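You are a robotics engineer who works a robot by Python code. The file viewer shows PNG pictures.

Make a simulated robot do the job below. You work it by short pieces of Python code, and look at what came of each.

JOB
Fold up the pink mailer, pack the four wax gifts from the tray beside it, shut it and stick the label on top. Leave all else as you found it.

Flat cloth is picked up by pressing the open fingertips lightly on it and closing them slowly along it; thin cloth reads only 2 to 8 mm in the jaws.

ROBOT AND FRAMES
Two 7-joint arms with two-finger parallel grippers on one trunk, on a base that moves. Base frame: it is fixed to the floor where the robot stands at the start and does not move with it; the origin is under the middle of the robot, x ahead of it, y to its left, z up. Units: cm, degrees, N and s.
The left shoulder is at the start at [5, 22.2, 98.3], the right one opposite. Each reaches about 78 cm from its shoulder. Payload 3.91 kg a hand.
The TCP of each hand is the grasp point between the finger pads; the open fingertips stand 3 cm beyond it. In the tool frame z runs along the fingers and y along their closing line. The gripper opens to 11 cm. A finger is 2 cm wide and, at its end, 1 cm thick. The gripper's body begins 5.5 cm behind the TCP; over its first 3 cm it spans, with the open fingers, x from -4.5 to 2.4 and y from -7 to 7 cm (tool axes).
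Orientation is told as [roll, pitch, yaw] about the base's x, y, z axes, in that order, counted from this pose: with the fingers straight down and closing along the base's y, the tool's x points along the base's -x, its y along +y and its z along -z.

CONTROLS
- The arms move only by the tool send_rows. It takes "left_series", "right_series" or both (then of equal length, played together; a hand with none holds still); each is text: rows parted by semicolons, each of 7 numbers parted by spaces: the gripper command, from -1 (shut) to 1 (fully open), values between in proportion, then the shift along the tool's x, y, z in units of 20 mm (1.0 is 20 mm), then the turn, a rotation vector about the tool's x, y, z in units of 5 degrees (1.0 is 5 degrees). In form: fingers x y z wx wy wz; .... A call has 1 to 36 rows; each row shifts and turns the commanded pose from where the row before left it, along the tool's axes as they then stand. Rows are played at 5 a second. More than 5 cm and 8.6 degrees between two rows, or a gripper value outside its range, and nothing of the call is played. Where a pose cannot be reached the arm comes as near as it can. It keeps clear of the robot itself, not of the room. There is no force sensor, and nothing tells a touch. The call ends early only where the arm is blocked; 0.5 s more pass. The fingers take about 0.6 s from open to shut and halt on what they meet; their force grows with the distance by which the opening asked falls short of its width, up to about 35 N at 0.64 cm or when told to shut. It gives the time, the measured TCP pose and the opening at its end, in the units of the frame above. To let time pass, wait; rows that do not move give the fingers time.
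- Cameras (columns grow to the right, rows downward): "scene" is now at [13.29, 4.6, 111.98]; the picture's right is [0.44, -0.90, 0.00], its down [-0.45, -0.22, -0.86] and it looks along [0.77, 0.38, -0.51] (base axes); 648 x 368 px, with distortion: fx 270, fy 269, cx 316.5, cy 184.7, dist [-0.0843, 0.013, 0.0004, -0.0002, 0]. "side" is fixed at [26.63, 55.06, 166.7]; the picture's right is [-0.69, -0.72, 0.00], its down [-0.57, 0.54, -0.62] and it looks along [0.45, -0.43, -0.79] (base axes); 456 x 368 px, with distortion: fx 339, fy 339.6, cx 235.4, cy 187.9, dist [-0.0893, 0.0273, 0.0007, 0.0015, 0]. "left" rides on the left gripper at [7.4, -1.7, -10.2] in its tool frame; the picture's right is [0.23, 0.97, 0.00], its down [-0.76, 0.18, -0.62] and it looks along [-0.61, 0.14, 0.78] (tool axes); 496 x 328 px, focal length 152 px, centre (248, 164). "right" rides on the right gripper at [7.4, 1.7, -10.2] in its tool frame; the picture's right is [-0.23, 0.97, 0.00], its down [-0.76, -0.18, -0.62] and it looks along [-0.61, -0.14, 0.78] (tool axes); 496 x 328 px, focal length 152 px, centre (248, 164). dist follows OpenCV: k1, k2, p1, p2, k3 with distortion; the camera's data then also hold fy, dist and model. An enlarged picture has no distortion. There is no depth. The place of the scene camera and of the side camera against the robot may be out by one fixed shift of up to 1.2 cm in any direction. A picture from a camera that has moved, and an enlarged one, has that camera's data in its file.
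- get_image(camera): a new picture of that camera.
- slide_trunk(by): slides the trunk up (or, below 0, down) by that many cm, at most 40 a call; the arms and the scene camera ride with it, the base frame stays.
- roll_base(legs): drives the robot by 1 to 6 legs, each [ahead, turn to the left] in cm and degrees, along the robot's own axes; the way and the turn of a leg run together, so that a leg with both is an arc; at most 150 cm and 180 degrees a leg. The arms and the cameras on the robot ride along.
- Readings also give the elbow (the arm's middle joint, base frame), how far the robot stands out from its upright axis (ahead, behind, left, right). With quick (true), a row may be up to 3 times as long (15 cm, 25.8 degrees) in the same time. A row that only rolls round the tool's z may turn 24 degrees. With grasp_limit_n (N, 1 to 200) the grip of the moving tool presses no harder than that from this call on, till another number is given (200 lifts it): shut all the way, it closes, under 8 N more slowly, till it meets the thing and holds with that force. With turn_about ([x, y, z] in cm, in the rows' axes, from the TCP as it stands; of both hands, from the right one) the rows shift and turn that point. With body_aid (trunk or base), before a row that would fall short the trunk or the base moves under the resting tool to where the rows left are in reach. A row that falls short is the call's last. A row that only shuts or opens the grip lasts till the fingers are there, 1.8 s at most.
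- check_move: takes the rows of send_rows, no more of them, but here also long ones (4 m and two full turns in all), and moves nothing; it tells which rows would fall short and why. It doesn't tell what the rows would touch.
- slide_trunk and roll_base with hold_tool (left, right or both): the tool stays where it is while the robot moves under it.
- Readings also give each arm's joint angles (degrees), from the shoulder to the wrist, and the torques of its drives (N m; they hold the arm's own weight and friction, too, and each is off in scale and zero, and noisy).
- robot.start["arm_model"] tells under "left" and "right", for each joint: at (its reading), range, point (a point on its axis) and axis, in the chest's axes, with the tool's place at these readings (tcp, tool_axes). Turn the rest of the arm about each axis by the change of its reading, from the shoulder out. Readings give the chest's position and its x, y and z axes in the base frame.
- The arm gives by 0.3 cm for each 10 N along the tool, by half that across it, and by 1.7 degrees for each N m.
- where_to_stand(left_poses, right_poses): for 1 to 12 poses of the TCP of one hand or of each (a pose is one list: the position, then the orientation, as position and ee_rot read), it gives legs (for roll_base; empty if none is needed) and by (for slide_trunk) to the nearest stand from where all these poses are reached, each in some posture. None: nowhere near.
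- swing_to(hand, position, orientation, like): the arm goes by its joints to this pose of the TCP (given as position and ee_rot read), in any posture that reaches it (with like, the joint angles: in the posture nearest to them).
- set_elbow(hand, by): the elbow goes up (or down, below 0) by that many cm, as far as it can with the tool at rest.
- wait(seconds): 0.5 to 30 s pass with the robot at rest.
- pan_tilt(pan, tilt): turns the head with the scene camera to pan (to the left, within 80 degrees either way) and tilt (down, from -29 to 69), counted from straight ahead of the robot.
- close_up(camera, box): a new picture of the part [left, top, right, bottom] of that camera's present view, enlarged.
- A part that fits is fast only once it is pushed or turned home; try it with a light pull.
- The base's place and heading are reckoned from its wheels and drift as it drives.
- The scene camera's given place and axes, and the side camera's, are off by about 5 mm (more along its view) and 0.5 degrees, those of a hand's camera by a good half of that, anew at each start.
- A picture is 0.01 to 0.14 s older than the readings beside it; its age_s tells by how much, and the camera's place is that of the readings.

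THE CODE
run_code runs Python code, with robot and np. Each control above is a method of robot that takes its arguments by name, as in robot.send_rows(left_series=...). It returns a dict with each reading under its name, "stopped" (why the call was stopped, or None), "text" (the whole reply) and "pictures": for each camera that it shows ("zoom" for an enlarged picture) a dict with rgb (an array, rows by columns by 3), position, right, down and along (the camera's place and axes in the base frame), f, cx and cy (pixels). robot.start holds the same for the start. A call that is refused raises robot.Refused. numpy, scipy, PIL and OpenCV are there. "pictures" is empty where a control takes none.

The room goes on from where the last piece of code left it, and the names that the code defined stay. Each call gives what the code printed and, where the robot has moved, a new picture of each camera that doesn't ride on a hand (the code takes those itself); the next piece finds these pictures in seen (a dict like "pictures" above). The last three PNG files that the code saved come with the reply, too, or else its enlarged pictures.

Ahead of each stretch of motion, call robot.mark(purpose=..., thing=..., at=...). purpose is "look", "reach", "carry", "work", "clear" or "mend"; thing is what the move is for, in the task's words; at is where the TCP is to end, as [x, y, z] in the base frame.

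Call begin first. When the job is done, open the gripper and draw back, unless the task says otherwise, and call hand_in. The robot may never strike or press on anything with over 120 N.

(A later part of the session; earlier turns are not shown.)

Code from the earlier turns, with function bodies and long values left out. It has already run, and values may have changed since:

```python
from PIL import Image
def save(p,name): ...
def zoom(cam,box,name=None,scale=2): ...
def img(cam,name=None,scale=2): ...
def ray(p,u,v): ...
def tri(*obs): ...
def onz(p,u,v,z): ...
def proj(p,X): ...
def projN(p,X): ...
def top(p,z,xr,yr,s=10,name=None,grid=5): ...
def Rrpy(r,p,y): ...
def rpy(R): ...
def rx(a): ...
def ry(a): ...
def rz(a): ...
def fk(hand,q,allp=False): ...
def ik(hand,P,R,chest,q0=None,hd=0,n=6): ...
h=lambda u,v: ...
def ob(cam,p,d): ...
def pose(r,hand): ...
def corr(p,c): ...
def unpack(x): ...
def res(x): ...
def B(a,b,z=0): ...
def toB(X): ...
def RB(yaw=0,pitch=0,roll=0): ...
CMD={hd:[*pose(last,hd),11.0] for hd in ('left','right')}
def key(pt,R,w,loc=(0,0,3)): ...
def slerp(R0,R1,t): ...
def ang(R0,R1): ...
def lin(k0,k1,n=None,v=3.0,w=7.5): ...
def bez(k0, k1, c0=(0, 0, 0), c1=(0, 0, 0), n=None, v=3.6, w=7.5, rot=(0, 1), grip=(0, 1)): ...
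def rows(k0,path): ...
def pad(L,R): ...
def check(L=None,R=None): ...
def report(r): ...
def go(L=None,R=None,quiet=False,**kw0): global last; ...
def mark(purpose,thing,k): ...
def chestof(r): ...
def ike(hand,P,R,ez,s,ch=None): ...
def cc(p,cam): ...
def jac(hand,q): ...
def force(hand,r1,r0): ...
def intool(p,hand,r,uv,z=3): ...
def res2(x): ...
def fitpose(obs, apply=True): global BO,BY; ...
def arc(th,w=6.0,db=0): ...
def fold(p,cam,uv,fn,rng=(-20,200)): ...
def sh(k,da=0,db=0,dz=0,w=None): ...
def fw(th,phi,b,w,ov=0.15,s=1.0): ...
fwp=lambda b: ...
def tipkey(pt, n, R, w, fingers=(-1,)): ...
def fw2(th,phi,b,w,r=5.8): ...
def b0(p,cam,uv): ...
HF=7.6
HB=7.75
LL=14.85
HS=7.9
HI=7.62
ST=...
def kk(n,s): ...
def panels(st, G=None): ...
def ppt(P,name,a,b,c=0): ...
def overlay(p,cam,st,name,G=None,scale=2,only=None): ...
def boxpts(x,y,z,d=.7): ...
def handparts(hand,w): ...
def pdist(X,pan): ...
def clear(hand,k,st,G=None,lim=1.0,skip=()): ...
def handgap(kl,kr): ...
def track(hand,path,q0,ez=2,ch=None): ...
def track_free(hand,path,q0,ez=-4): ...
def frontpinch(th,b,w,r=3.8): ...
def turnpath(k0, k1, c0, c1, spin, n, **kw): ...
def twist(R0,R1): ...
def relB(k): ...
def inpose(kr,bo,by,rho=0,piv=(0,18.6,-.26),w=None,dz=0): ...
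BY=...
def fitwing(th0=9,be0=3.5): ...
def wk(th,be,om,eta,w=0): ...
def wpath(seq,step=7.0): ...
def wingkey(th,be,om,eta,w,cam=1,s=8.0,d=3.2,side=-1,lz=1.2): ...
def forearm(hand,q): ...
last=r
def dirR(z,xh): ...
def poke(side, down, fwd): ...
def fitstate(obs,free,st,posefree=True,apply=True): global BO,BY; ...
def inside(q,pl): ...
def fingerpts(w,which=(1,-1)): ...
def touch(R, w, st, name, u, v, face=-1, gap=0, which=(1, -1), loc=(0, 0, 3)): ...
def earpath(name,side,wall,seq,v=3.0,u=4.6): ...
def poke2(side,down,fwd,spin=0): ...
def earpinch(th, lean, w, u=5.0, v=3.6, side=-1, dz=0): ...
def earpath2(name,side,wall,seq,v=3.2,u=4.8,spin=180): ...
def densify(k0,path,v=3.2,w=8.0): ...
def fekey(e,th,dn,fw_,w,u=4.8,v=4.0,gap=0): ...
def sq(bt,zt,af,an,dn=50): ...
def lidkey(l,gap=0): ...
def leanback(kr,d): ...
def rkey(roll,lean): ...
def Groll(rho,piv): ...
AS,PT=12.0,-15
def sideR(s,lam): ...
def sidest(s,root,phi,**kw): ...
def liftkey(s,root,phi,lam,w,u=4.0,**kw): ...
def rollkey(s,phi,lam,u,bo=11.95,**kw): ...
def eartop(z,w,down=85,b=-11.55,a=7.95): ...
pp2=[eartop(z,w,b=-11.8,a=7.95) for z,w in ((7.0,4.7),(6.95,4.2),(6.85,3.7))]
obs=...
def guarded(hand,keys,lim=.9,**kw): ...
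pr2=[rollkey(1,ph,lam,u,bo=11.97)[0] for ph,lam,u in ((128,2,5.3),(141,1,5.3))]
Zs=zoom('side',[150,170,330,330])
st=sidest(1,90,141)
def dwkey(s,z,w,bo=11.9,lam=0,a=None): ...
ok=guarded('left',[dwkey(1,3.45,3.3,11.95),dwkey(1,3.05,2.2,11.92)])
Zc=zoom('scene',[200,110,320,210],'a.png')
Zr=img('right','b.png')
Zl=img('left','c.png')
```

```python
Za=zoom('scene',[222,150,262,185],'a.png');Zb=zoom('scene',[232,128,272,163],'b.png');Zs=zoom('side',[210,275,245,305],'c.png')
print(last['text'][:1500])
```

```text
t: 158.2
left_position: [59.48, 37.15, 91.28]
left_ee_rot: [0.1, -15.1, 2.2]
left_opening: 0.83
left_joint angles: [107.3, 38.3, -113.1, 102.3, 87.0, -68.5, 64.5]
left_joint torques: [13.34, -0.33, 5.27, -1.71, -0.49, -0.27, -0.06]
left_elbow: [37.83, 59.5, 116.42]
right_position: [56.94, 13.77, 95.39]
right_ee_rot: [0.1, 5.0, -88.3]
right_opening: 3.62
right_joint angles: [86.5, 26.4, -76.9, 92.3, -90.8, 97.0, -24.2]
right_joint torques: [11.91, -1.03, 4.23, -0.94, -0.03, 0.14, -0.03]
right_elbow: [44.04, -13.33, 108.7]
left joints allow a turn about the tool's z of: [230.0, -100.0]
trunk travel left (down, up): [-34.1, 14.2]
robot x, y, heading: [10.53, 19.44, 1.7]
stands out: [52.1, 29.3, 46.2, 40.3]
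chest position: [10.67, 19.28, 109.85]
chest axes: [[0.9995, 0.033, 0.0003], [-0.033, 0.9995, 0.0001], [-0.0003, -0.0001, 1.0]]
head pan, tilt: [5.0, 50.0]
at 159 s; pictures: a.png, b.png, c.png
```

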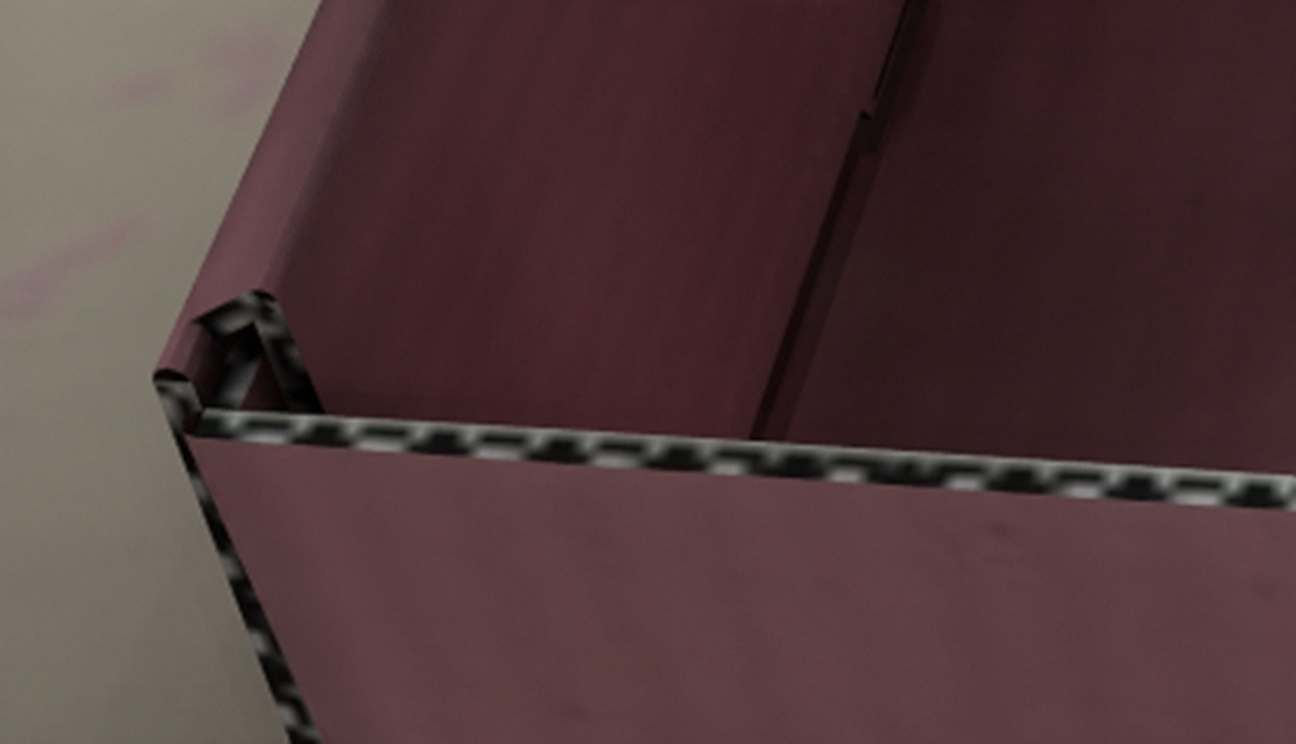

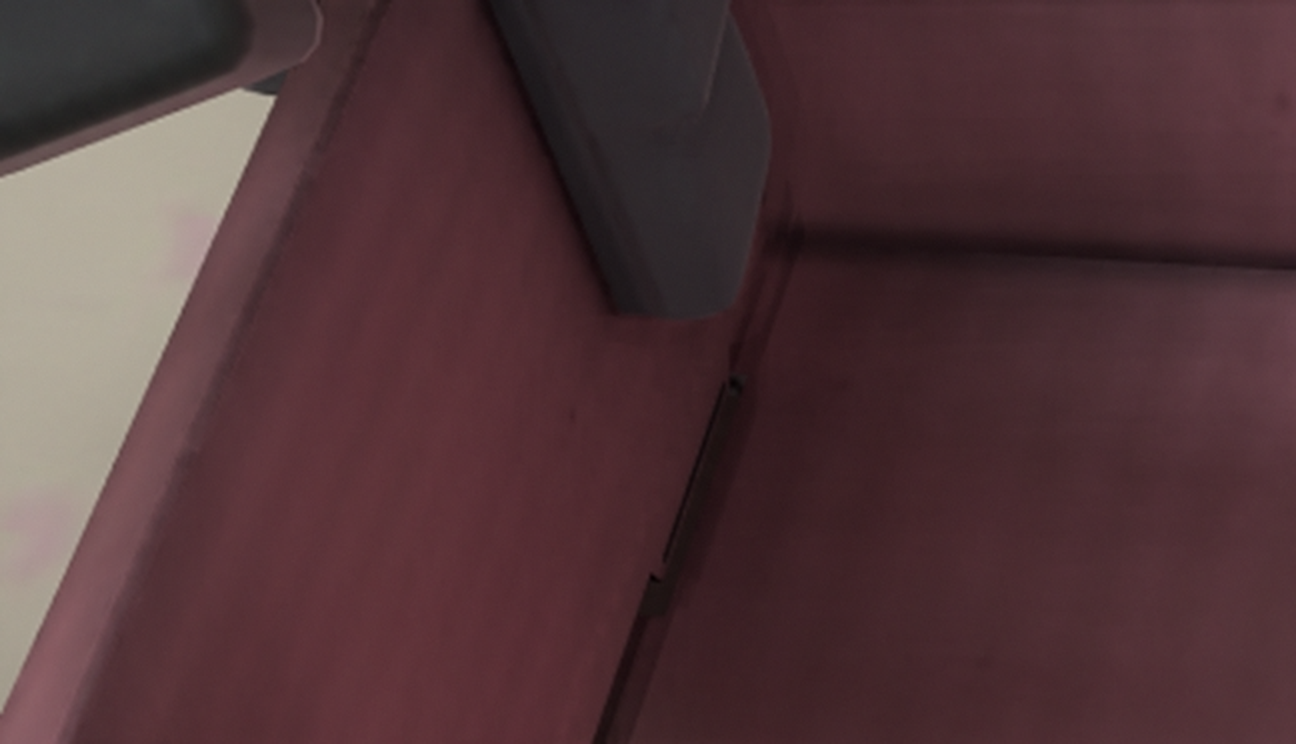

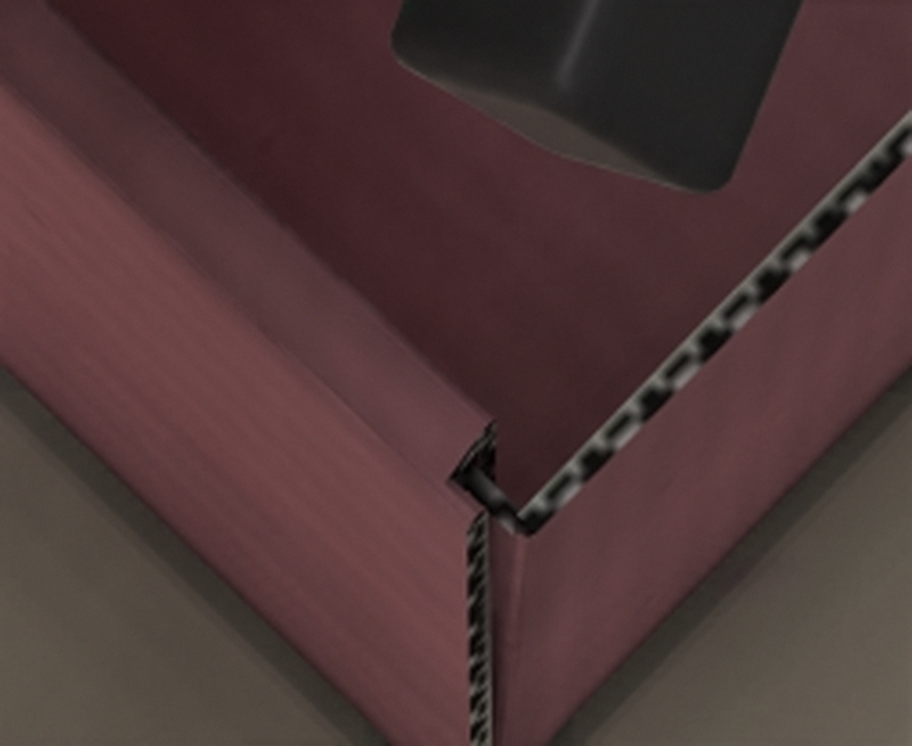

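```python
def presskey(s,z,pt=-20,a=12.0,b=11.48,w=0): return key(B(a,s*b,z),RB(0,pt,0),w)
st=sidest(1,90,180)
k=presskey(1,.73);k[2]=.85;print(clear('left',k,st,lim=1.2))
mark('work','left inner wall, its top pressed down',presskey(1,.4))
go(L=[presskey(1,3.1,-15),presskey(1,2.3,-17.5),presskey(1,1.4)],grasp_limit_n=8)
guarded('left',[presskey(1,.85),presskey(1,.3)],lim=.7)
Za=zoom('scene',[222,150,262,185],'a.png');Zb=zoom('scene',[215,115,285,175],'b.png');Zs=zoom('side',[195,255,255,310],'c.png')
```

```text
['f+/floor 0.4', 'f+/be1 0.3', 'f+/root1 0.0', 'f+/sa1 0.2', 'f+/sb1 0.6', 'f+/table 0.6', 'f-/floor 0.4', 'f-/be1 0.3', 'f-/root1 0.6', 'f-/sa1 0.1', 'f-/sb1 -0.1', 'f-/table 0.6', 'body/root1 0.2', 'body/sa1 -0.0', 'body/sb1 0.3']
left tcp [59.36 37.16 89.95] tipB [12.16 11.55  1.89] err [0.13 0.06 0.48] rot [ 0.12 -0.6   0.21] open 0.96 q [ 106   40 -115  107   78  -65   71]
right tcp [57.04 13.73 95.46] tipB [  7.93 -11.52   7.22] err [-0.02  0.16  0.37] rot [ 0.  -0.1  0.1] open 3.67 q [ 86  26 -77  92 -91  97 -24]
t 159.8 stopped None chest [10.6, 19.32, 109.9]
[12.07 11.5   1.48] err [0.04 0.01 0.62] open 0.96 0.0
[12.18 11.5   1.04] err [0.15 0.   0.73] open 0.96 0.0
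resistance
at 161 s; pictures: scene, side, a.png, b.png, c.png
```

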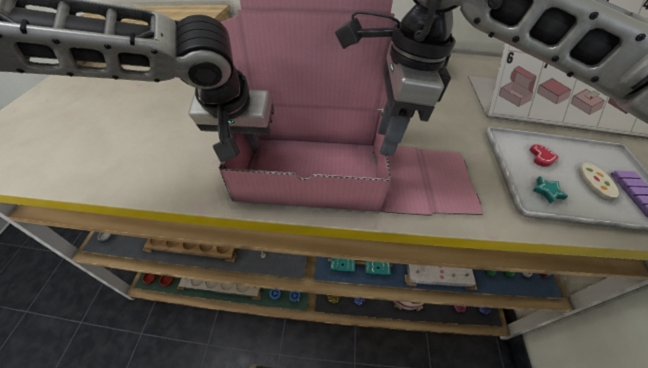

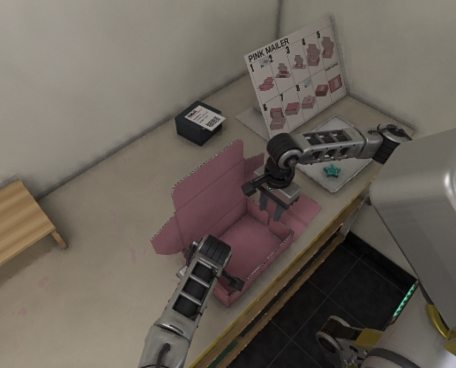

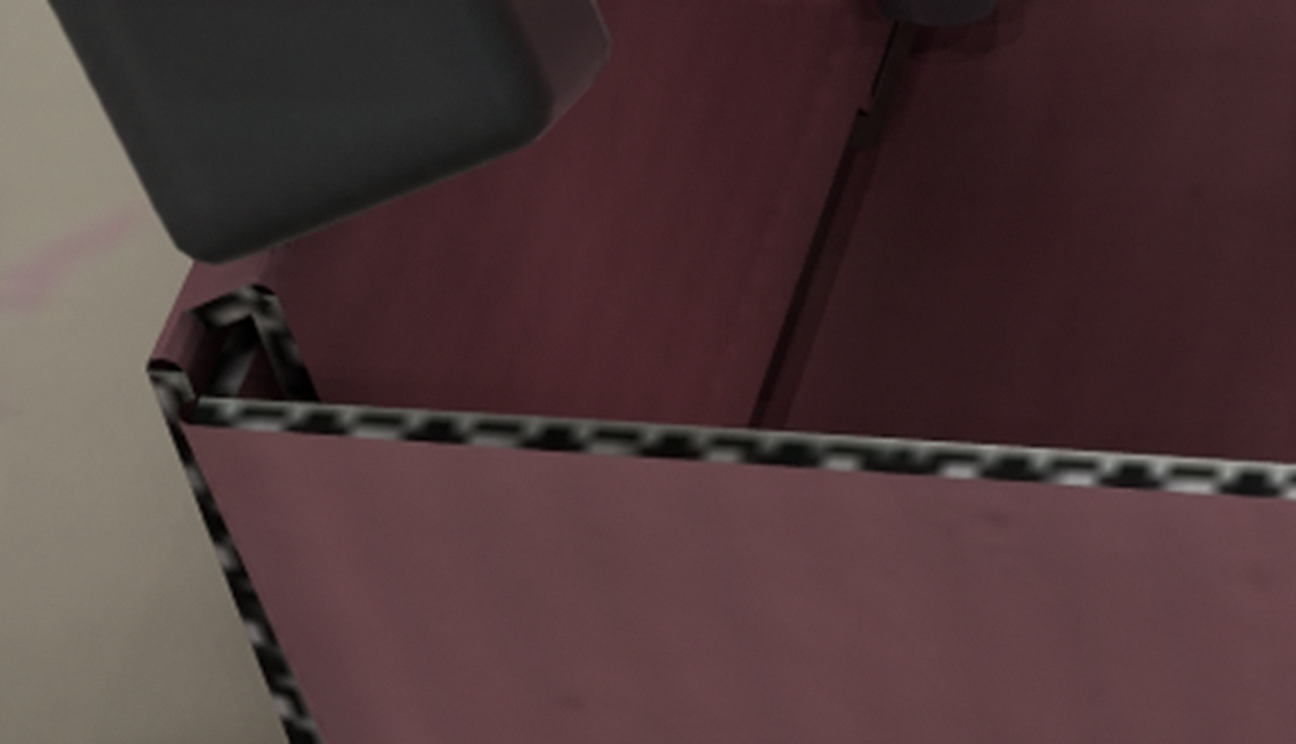

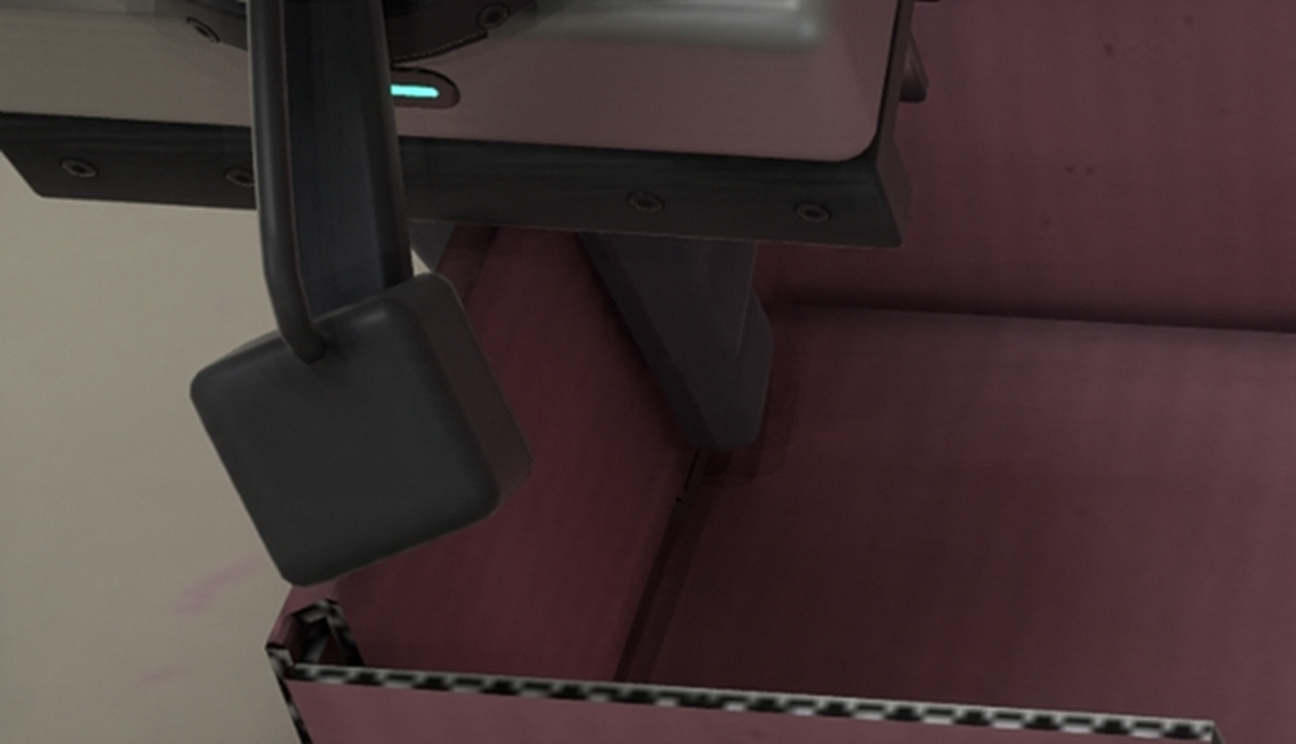

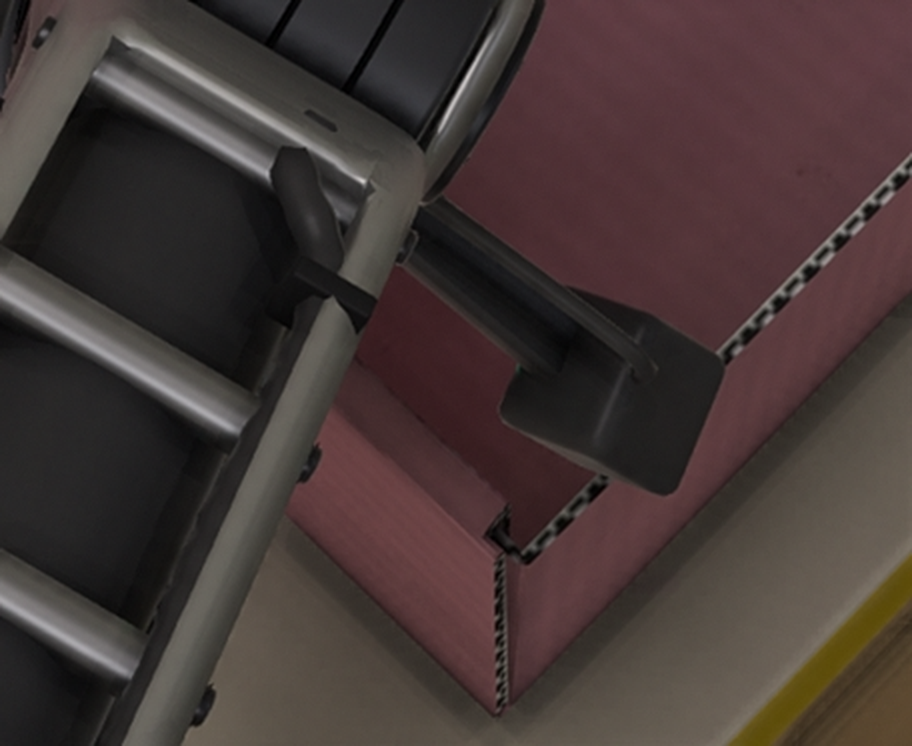

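```python
Za=zoom('scene',[455,150,495,175],'a.png');Zb=zoom('scene',[243,140,267,158],'b.png');Zc=zoom('scene',[362,150,386,172],'c.png')
```

```text
at 161 s; pictures: a.png, b.png, c.png
```

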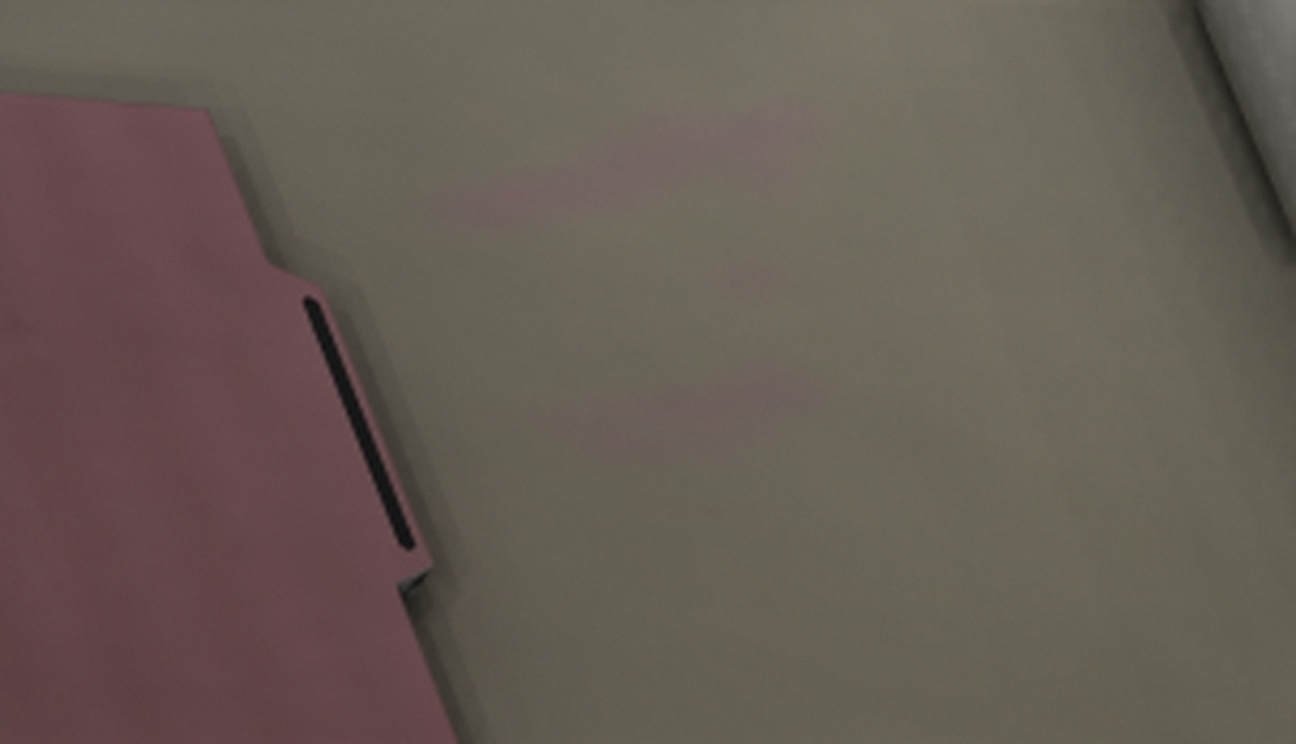

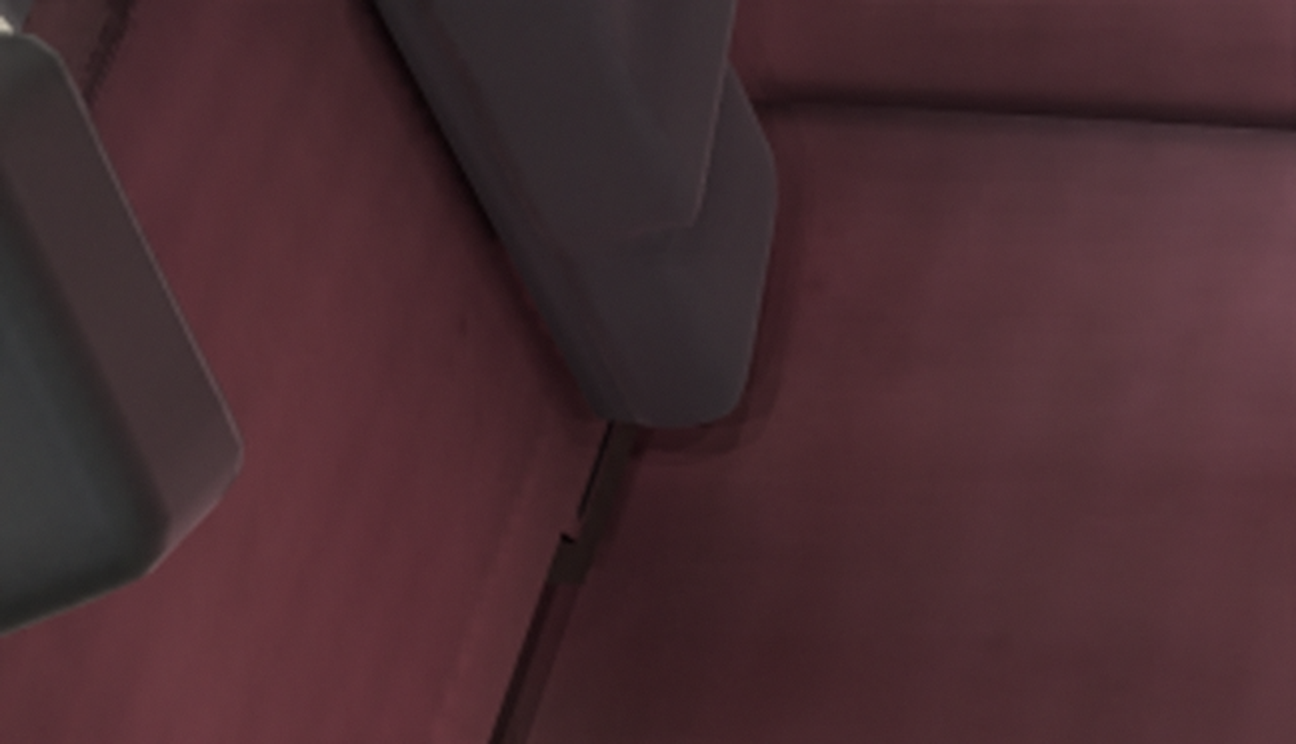

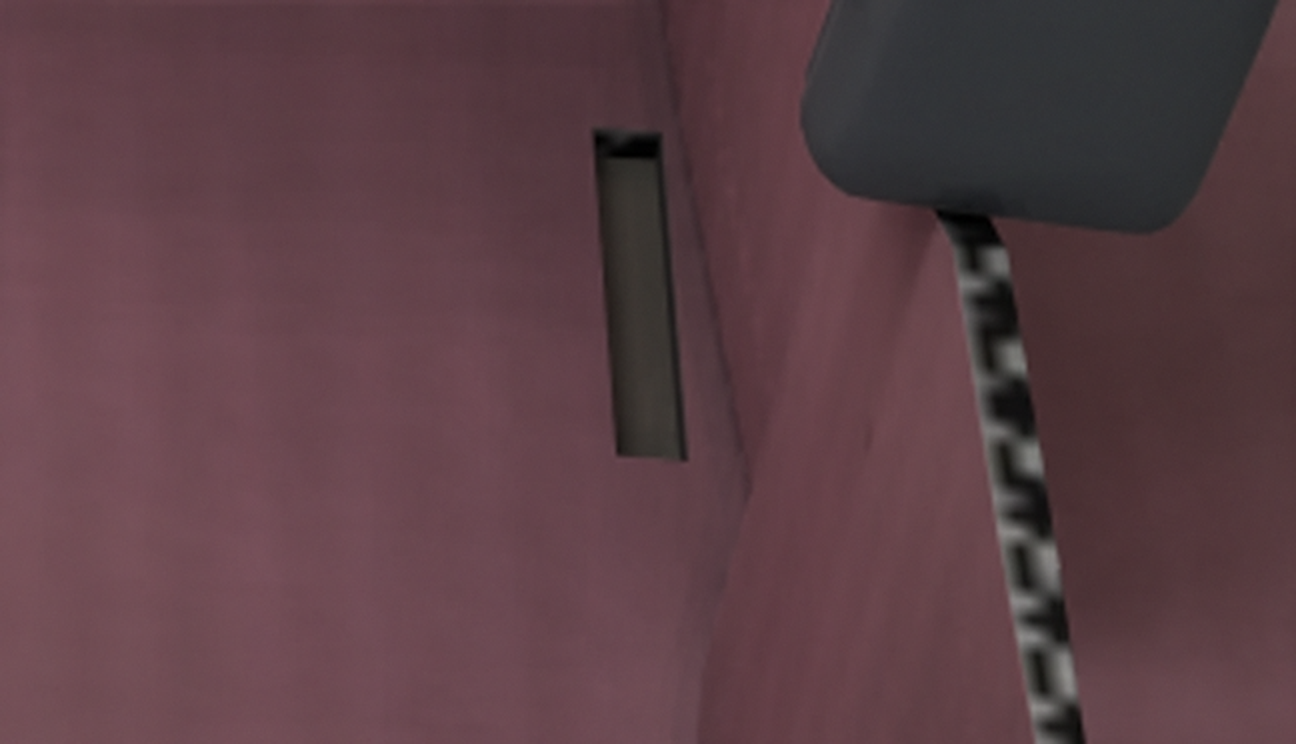

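```python
mark('work','left inner wall, its top pressed down',presskey(1,.5))
guarded('left',[presskey(1,-.15),presskey(1,-.6)],lim=1.35)
Za=zoom('scene',[222,150,262,185],'a.png');Zb=zoom('scene',[243,140,267,158],'b.png');Zs=zoom('side',[195,255,255,310],'c.png')
```

```text
[12.11 11.55  0.81] err [0.09 0.05 0.95] open 0.93 0.0
[12.08 11.53  0.73] err [0.07 0.04 1.33] open 0.93 0.0
at 162 s; pictures: scene, side, a.png, b.png, c.png
```

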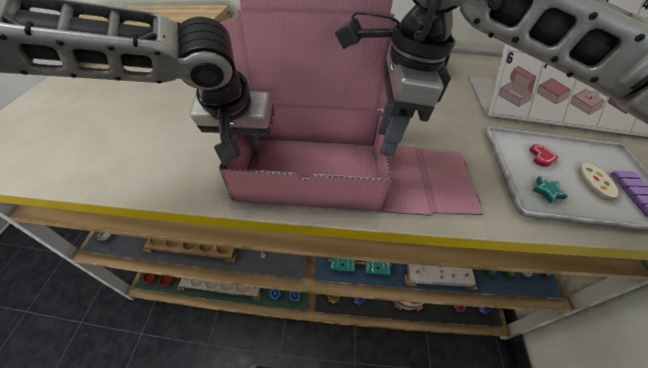

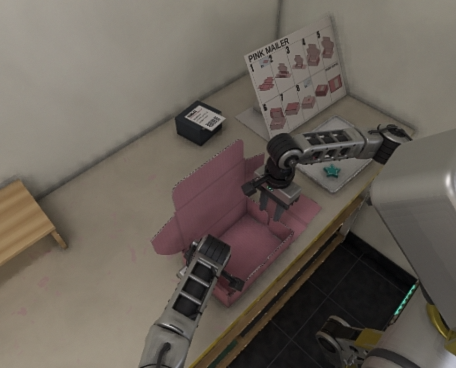

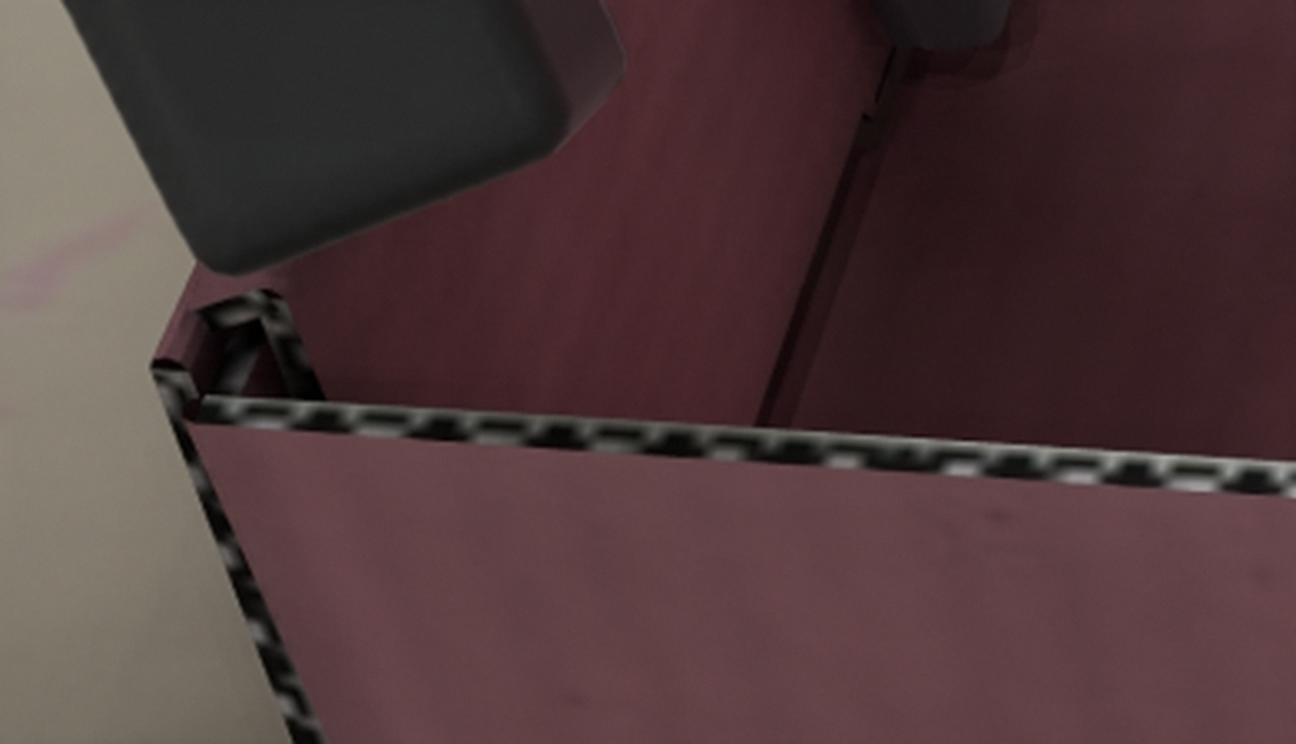

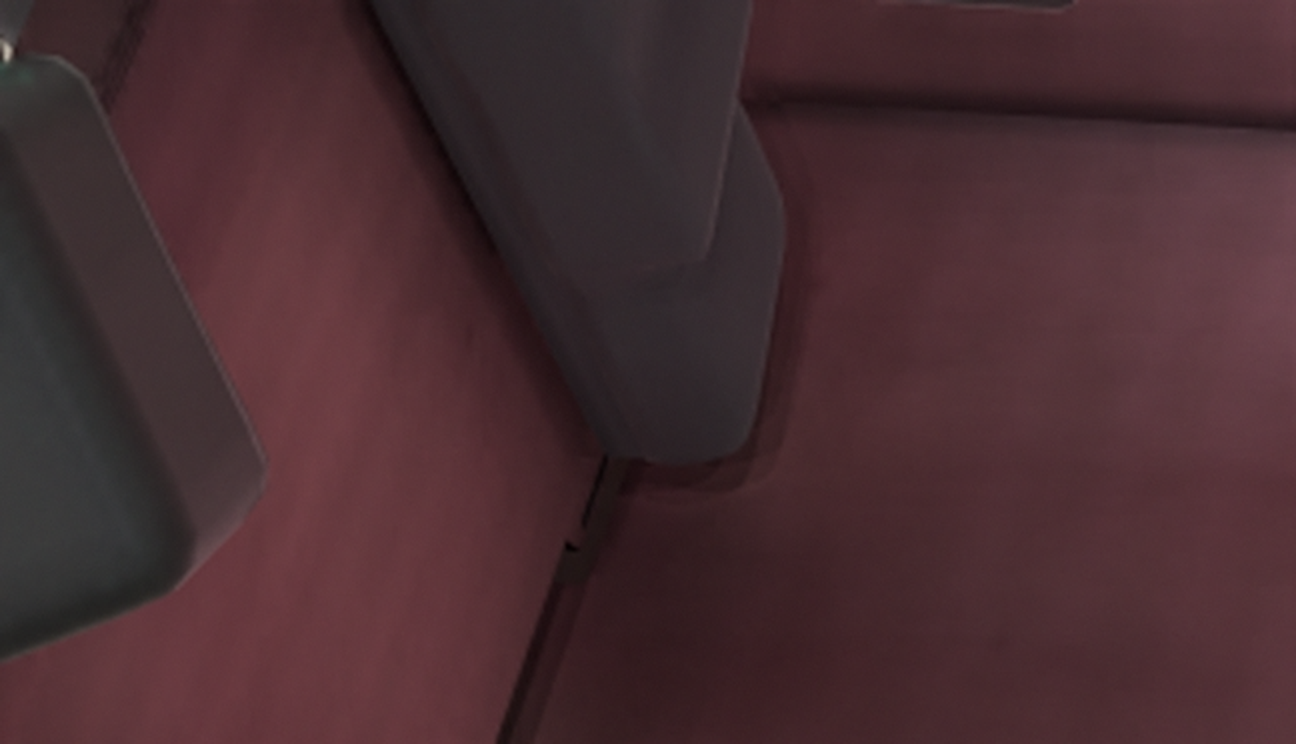

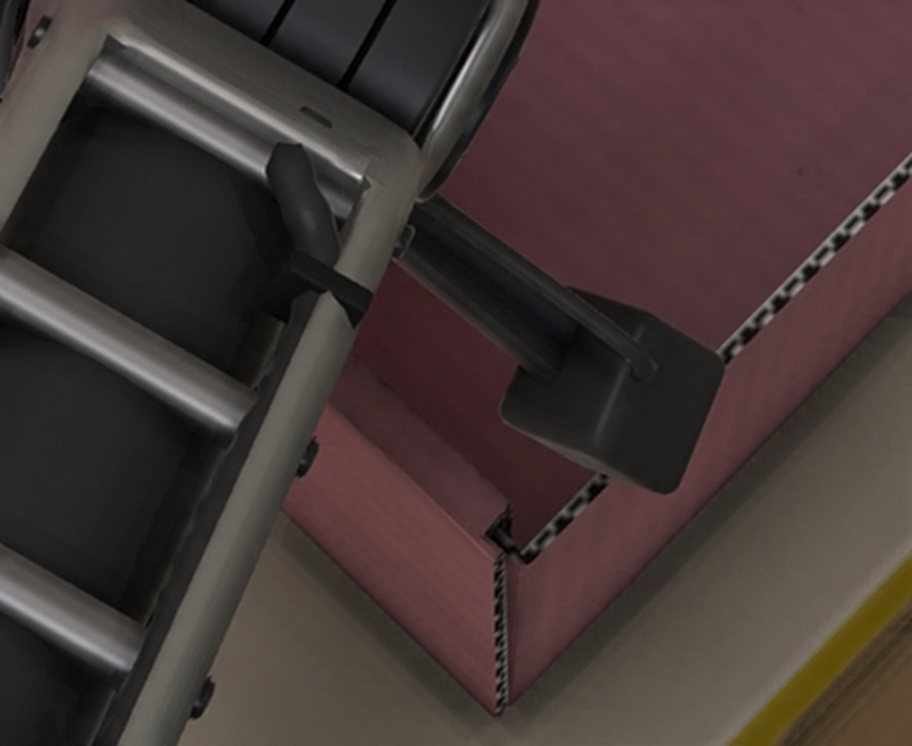

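```python
Zt=zoom('scene',[455,150,495,175]);Zsl=zoom('scene',[362,150,386,172])
def onb(p,cam,U,V,z=85.26): return toB(onz(cc(p,cam),h(U,V),z))
import inspect;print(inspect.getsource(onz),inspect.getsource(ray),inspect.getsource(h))
```

```text
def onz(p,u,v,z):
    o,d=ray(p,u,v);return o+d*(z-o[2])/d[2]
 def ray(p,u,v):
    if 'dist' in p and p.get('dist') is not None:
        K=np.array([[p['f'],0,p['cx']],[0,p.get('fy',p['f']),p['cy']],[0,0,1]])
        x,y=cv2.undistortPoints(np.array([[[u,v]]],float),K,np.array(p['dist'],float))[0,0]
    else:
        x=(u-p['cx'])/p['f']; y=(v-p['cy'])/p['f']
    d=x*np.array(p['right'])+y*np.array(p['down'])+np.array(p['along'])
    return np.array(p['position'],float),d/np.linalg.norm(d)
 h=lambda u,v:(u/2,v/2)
at 162 s; pictures: 372_zoom.png, 373_zoom.png
```

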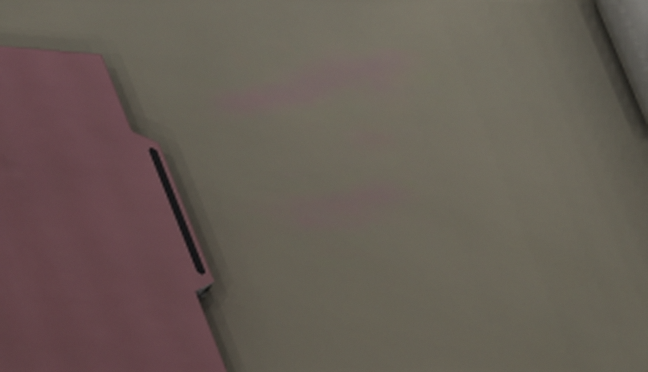

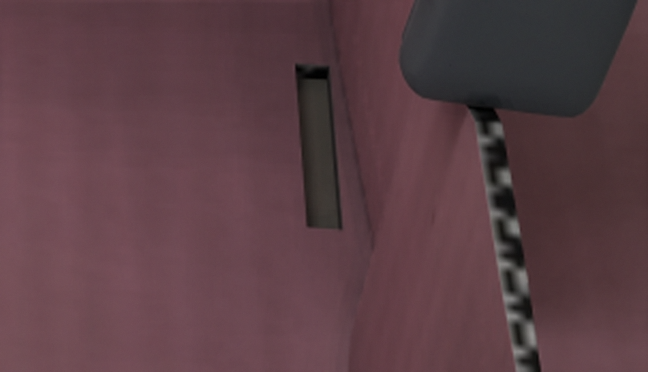

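```python
def onb(p,cam,U,V,z=85.25): return toB(onz(cc(p,cam),*h(U,V),z))
def ona(p,cam,U,V,a):
    o,d=ray(cc(p,cam),*h(U,V));o=toB(o);d=rz(-BY)@d;return o+d*(a-o[0])/d[0]
np.set_printoptions(precision=2,suppress=True)
for n,uv in dict(farcorner=(208,110),farroot=(270,263),fartip=(325,290),neartip=(432,570),nearroot=(400,586),capfar=(311,302),capnear=(408,545)).items(): print(n,onb(Zt,'scene',*uv))
for uv in ((595,128),(661,132),(686,460),(618,455)): print('slotR',onb(Zsl,'scene',*uv))
print('slotL near inner',onb(Zb,'scene',585,583),'far along',onb(Zb,'scene',627,470))
for a in (10.4,10.5,10.6,10.7): print(a,'tip',ona(Zb,'scene',581,545,a),'root',ona(Zb,'scene',566,541,a-.18))
# spine profile from the side and the scene pictures
for n,u1,u2 in (('outer top',(153,361),(499,556)),('spine outer',(199,308),(485,535)),('spine inner',(272,290),(511,508)),('front top',(195,402),(527,562))):
    X=tri([(cc(Za,'scene'),*h(*u1)),(cc(Zs,'side'),*h(*u2))]);print(n,toB(X[0]) if isinstance(X,tuple) else toB(X))
```

```text
farcorner [ 14.85 -27.93   0.  ]
farroot [ 13.32 -27.94   0.  ]
fartip [ 13.09 -28.24   0.  ]
neartip [ 10.46 -28.2    0.  ]
nearroot [ 10.29 -27.96   0.  ]
capfar [ 12.96 -28.11   0.  ]
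capnear [ 10.68 -28.11   0.  ]
slotR [ 13.4  -10.94   0.  ]
slotR [ 13.4  -11.39   0.  ]
slotR [ 10.2  -11.39   0.  ]
slotR [ 10.21 -10.94   0.  ]
slotL near inner [10.22 11.03  0.  ] far along [11.35 11.01  0.  ]
10.4 tip [10.4  11.07  0.18] root [10.22 11.09  0.38]
10.5 tip [10.5  11.11  0.08] root [10.32 11.13  0.28]
10.6 tip [10.6  11.15 -0.02] root [10.42 11.18  0.19]
10.7 tip [10.7  11.2  -0.11] root [10.52 11.22  0.09]
Traceback (most recent call last):
  File "code107", line 11, in <module>
    X=tri([(cc(Za,'scene'),*h(*u1)),(cc(Zs,'side'),*h(*u2))]);print(n,toB(X[0]) if isinstance(X,tuple) else toB(X))
  File "code5", line 11, in tri
    for p,u,v in obs:
        ^^^^^
ValueError: not enough values to unpack (expected 3, got 2)
at 162 s; pictures: none, as the robot has not moved
```

```python
report(last)
for n,u1,u2 in (('outer top',(153,361),(499,556)),('spine outer',(199,308),(485,535)),('spine inner',(272,290),(511,508)),('front top',(195,402),(527,562))):
    X=tri([(cc(Za,'scene'),*h(*u1)),(cc(Zs,'side'),*h(*u2))][0:2]) if False else None
Za=zoom('scene',[222,160,246,180],'a.png');Zs=zoom('side',[220,285,240,302],'b.png');Zl=img('left','c.png')
```

```text
left tcp [59.3  37.13 88.8 ] tipB [12.08 11.53  0.73] err [0.07 0.04 1.33] rot [ 0.2  -0.19  0.35] open 0.93 q [ 106   39 -116  106   78  -64   71]
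right tcp [57.02 13.72 95.45] tipB [  7.91 -11.54   7.21] err [-0.05  0.15  0.36] rot [-0.09 -0.2   0.1 ] open 3.65 q [ 86  26 -77  92 -91  97 -24]
t 161.7 stopped None chest [10.66, 19.4, 109.67]
at 162 s; pictures: a.png, b.png, c.png
```

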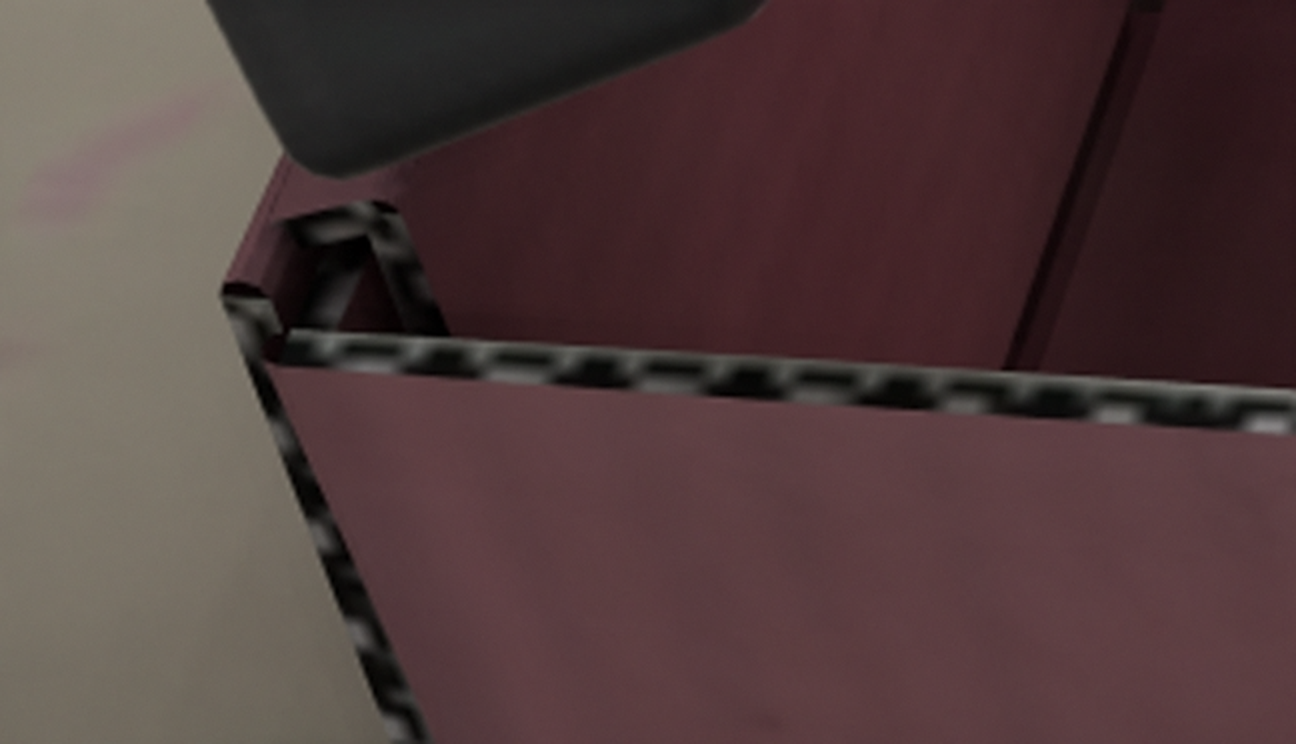

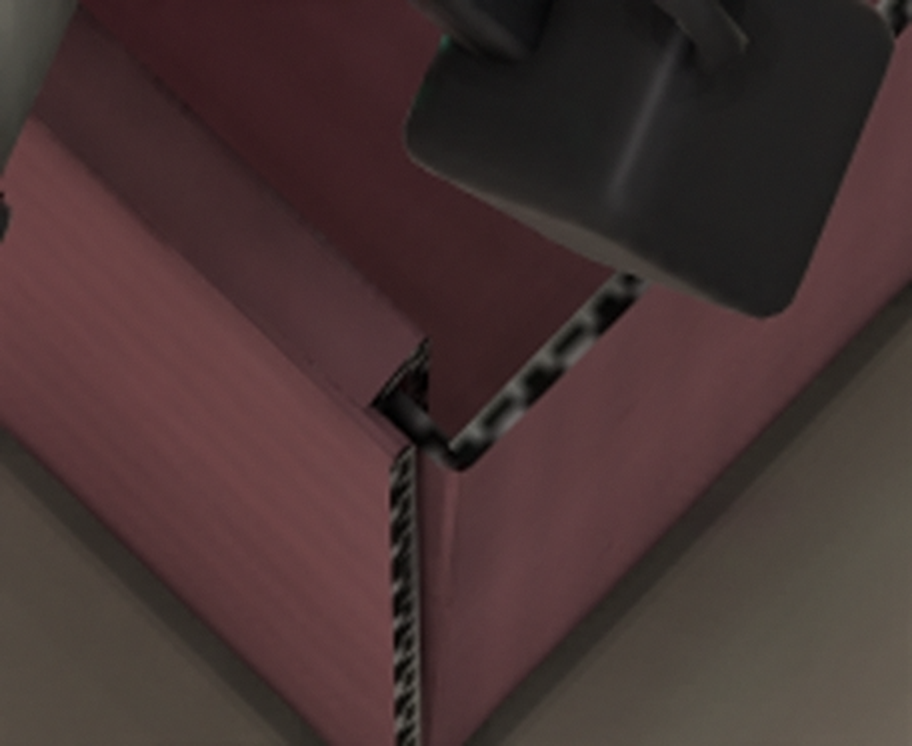

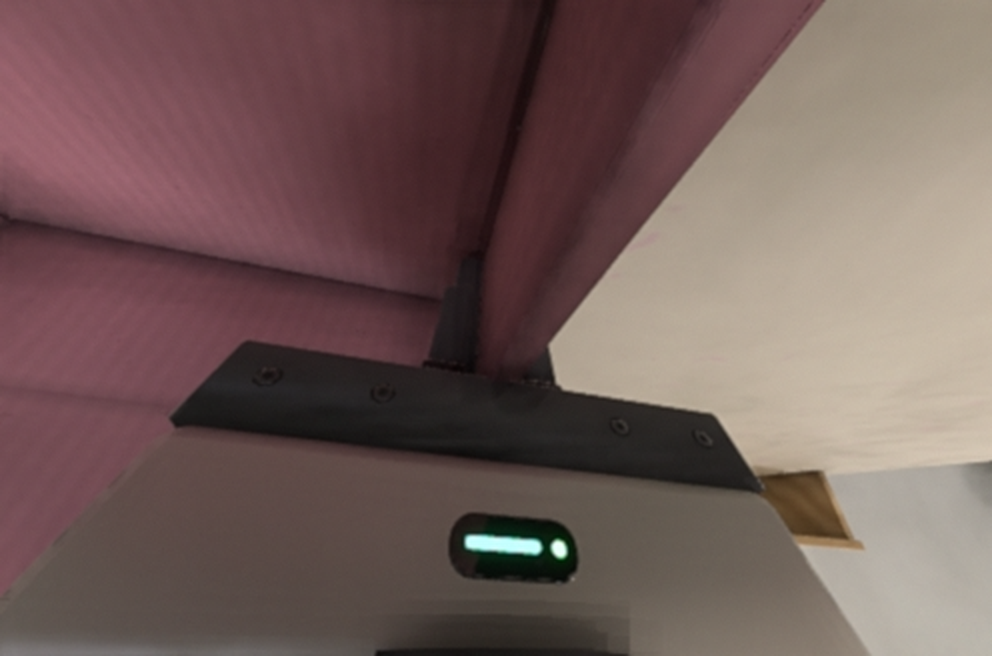

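```python
for n,u1,u2 in (('outer wall top, outer face',(221,294),(390,458)),('spine outer',(272,222),(371,405)),('spine inner',(385,200),(428,338)),('front top inner',(290,328),(449,448))):
    X,e=tri((cc(Za,'scene'),*h(*u1)),(cc(Zs,'side'),*h(*u2)));print(n,toB(X),e)
Zl1=zoom('left',[240,0,300,45],'a.png');Zl2=zoom('left',[220,55,290,135],'b.png')
im=np.array(Image.open('a.png')).astype(float);Image.fromarray(np.clip(im*2.2,0,255).astype('uint8')).save('a.png')
im=np.array(Image.open('b.png')).astype(float);Image.fromarray(np.clip(im*2.2,0,255).astype('uint8')).save('b.png')
```

```text
outer wall top, outer face [-0.09 11.92  7.73] [0.03, 0.03]
spine outer [ 0.28 11.75  7.87] [0.01, 0.01]
spine inner [ 0.28 11.12  8.06] [0.0, 0.0]
front top inner [-0.32 11.52  7.71] [0.01, 0.01]
at 162 s; pictures: a.png, b.png
```

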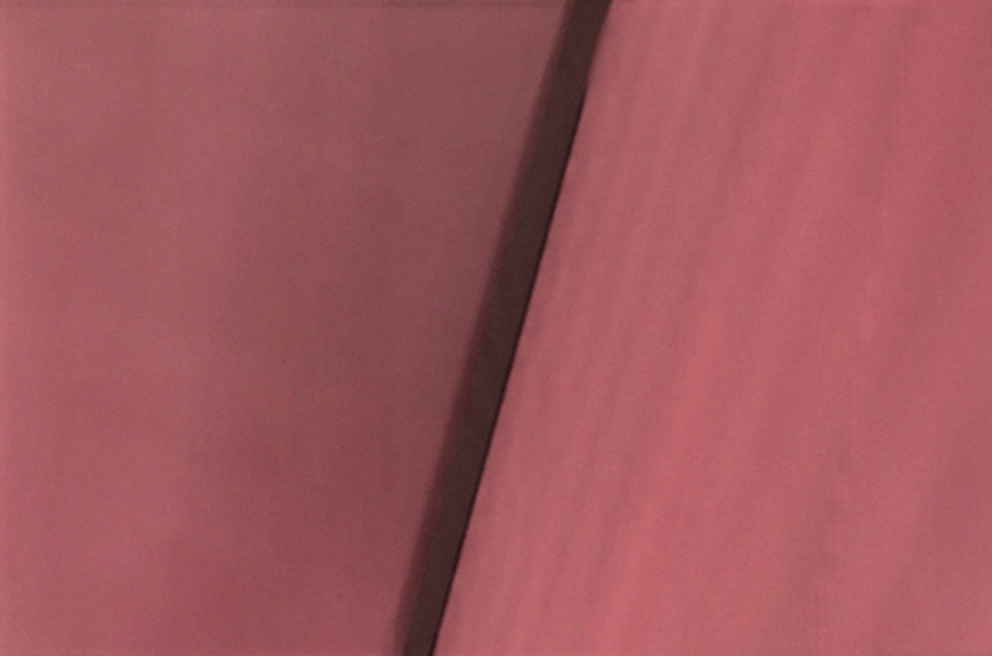

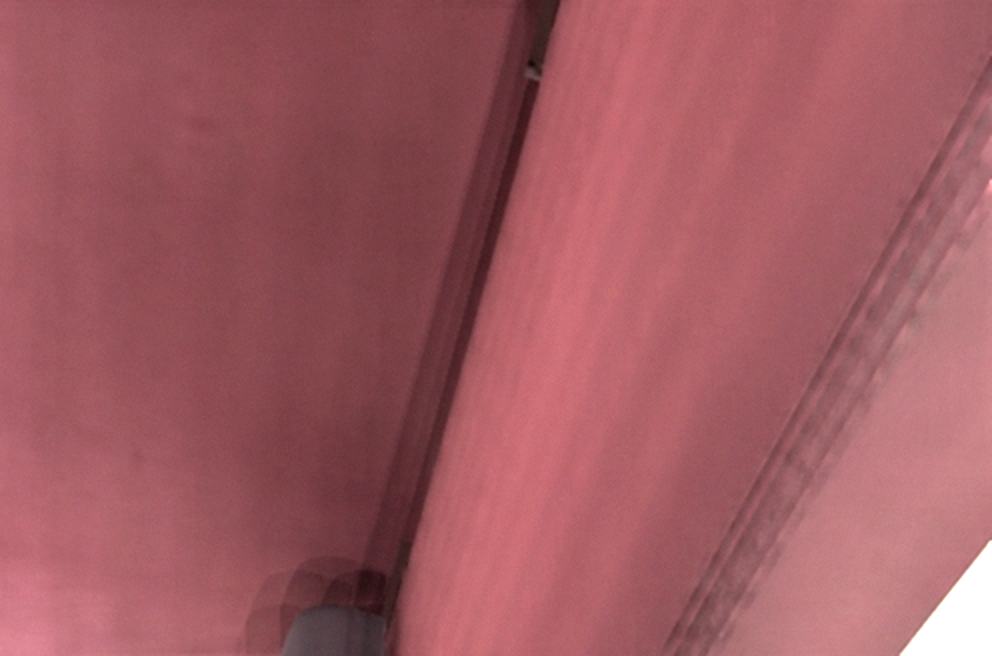

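```python
guarded('left',[presskey(1,-1.25)],lim=2.2)
Za=zoom('scene',[222,160,246,180],'a.png');Zs=zoom('side',[220,285,240,302],'b.png');Zb=zoom('scene',[243,140,267,158],'c.png')
```

```text
[12.08 11.51  0.37] err [0.1  0.   1.62] open 0.99 0.0
at 163 s; pictures: scene, side, a.png, b.png, c.png
```

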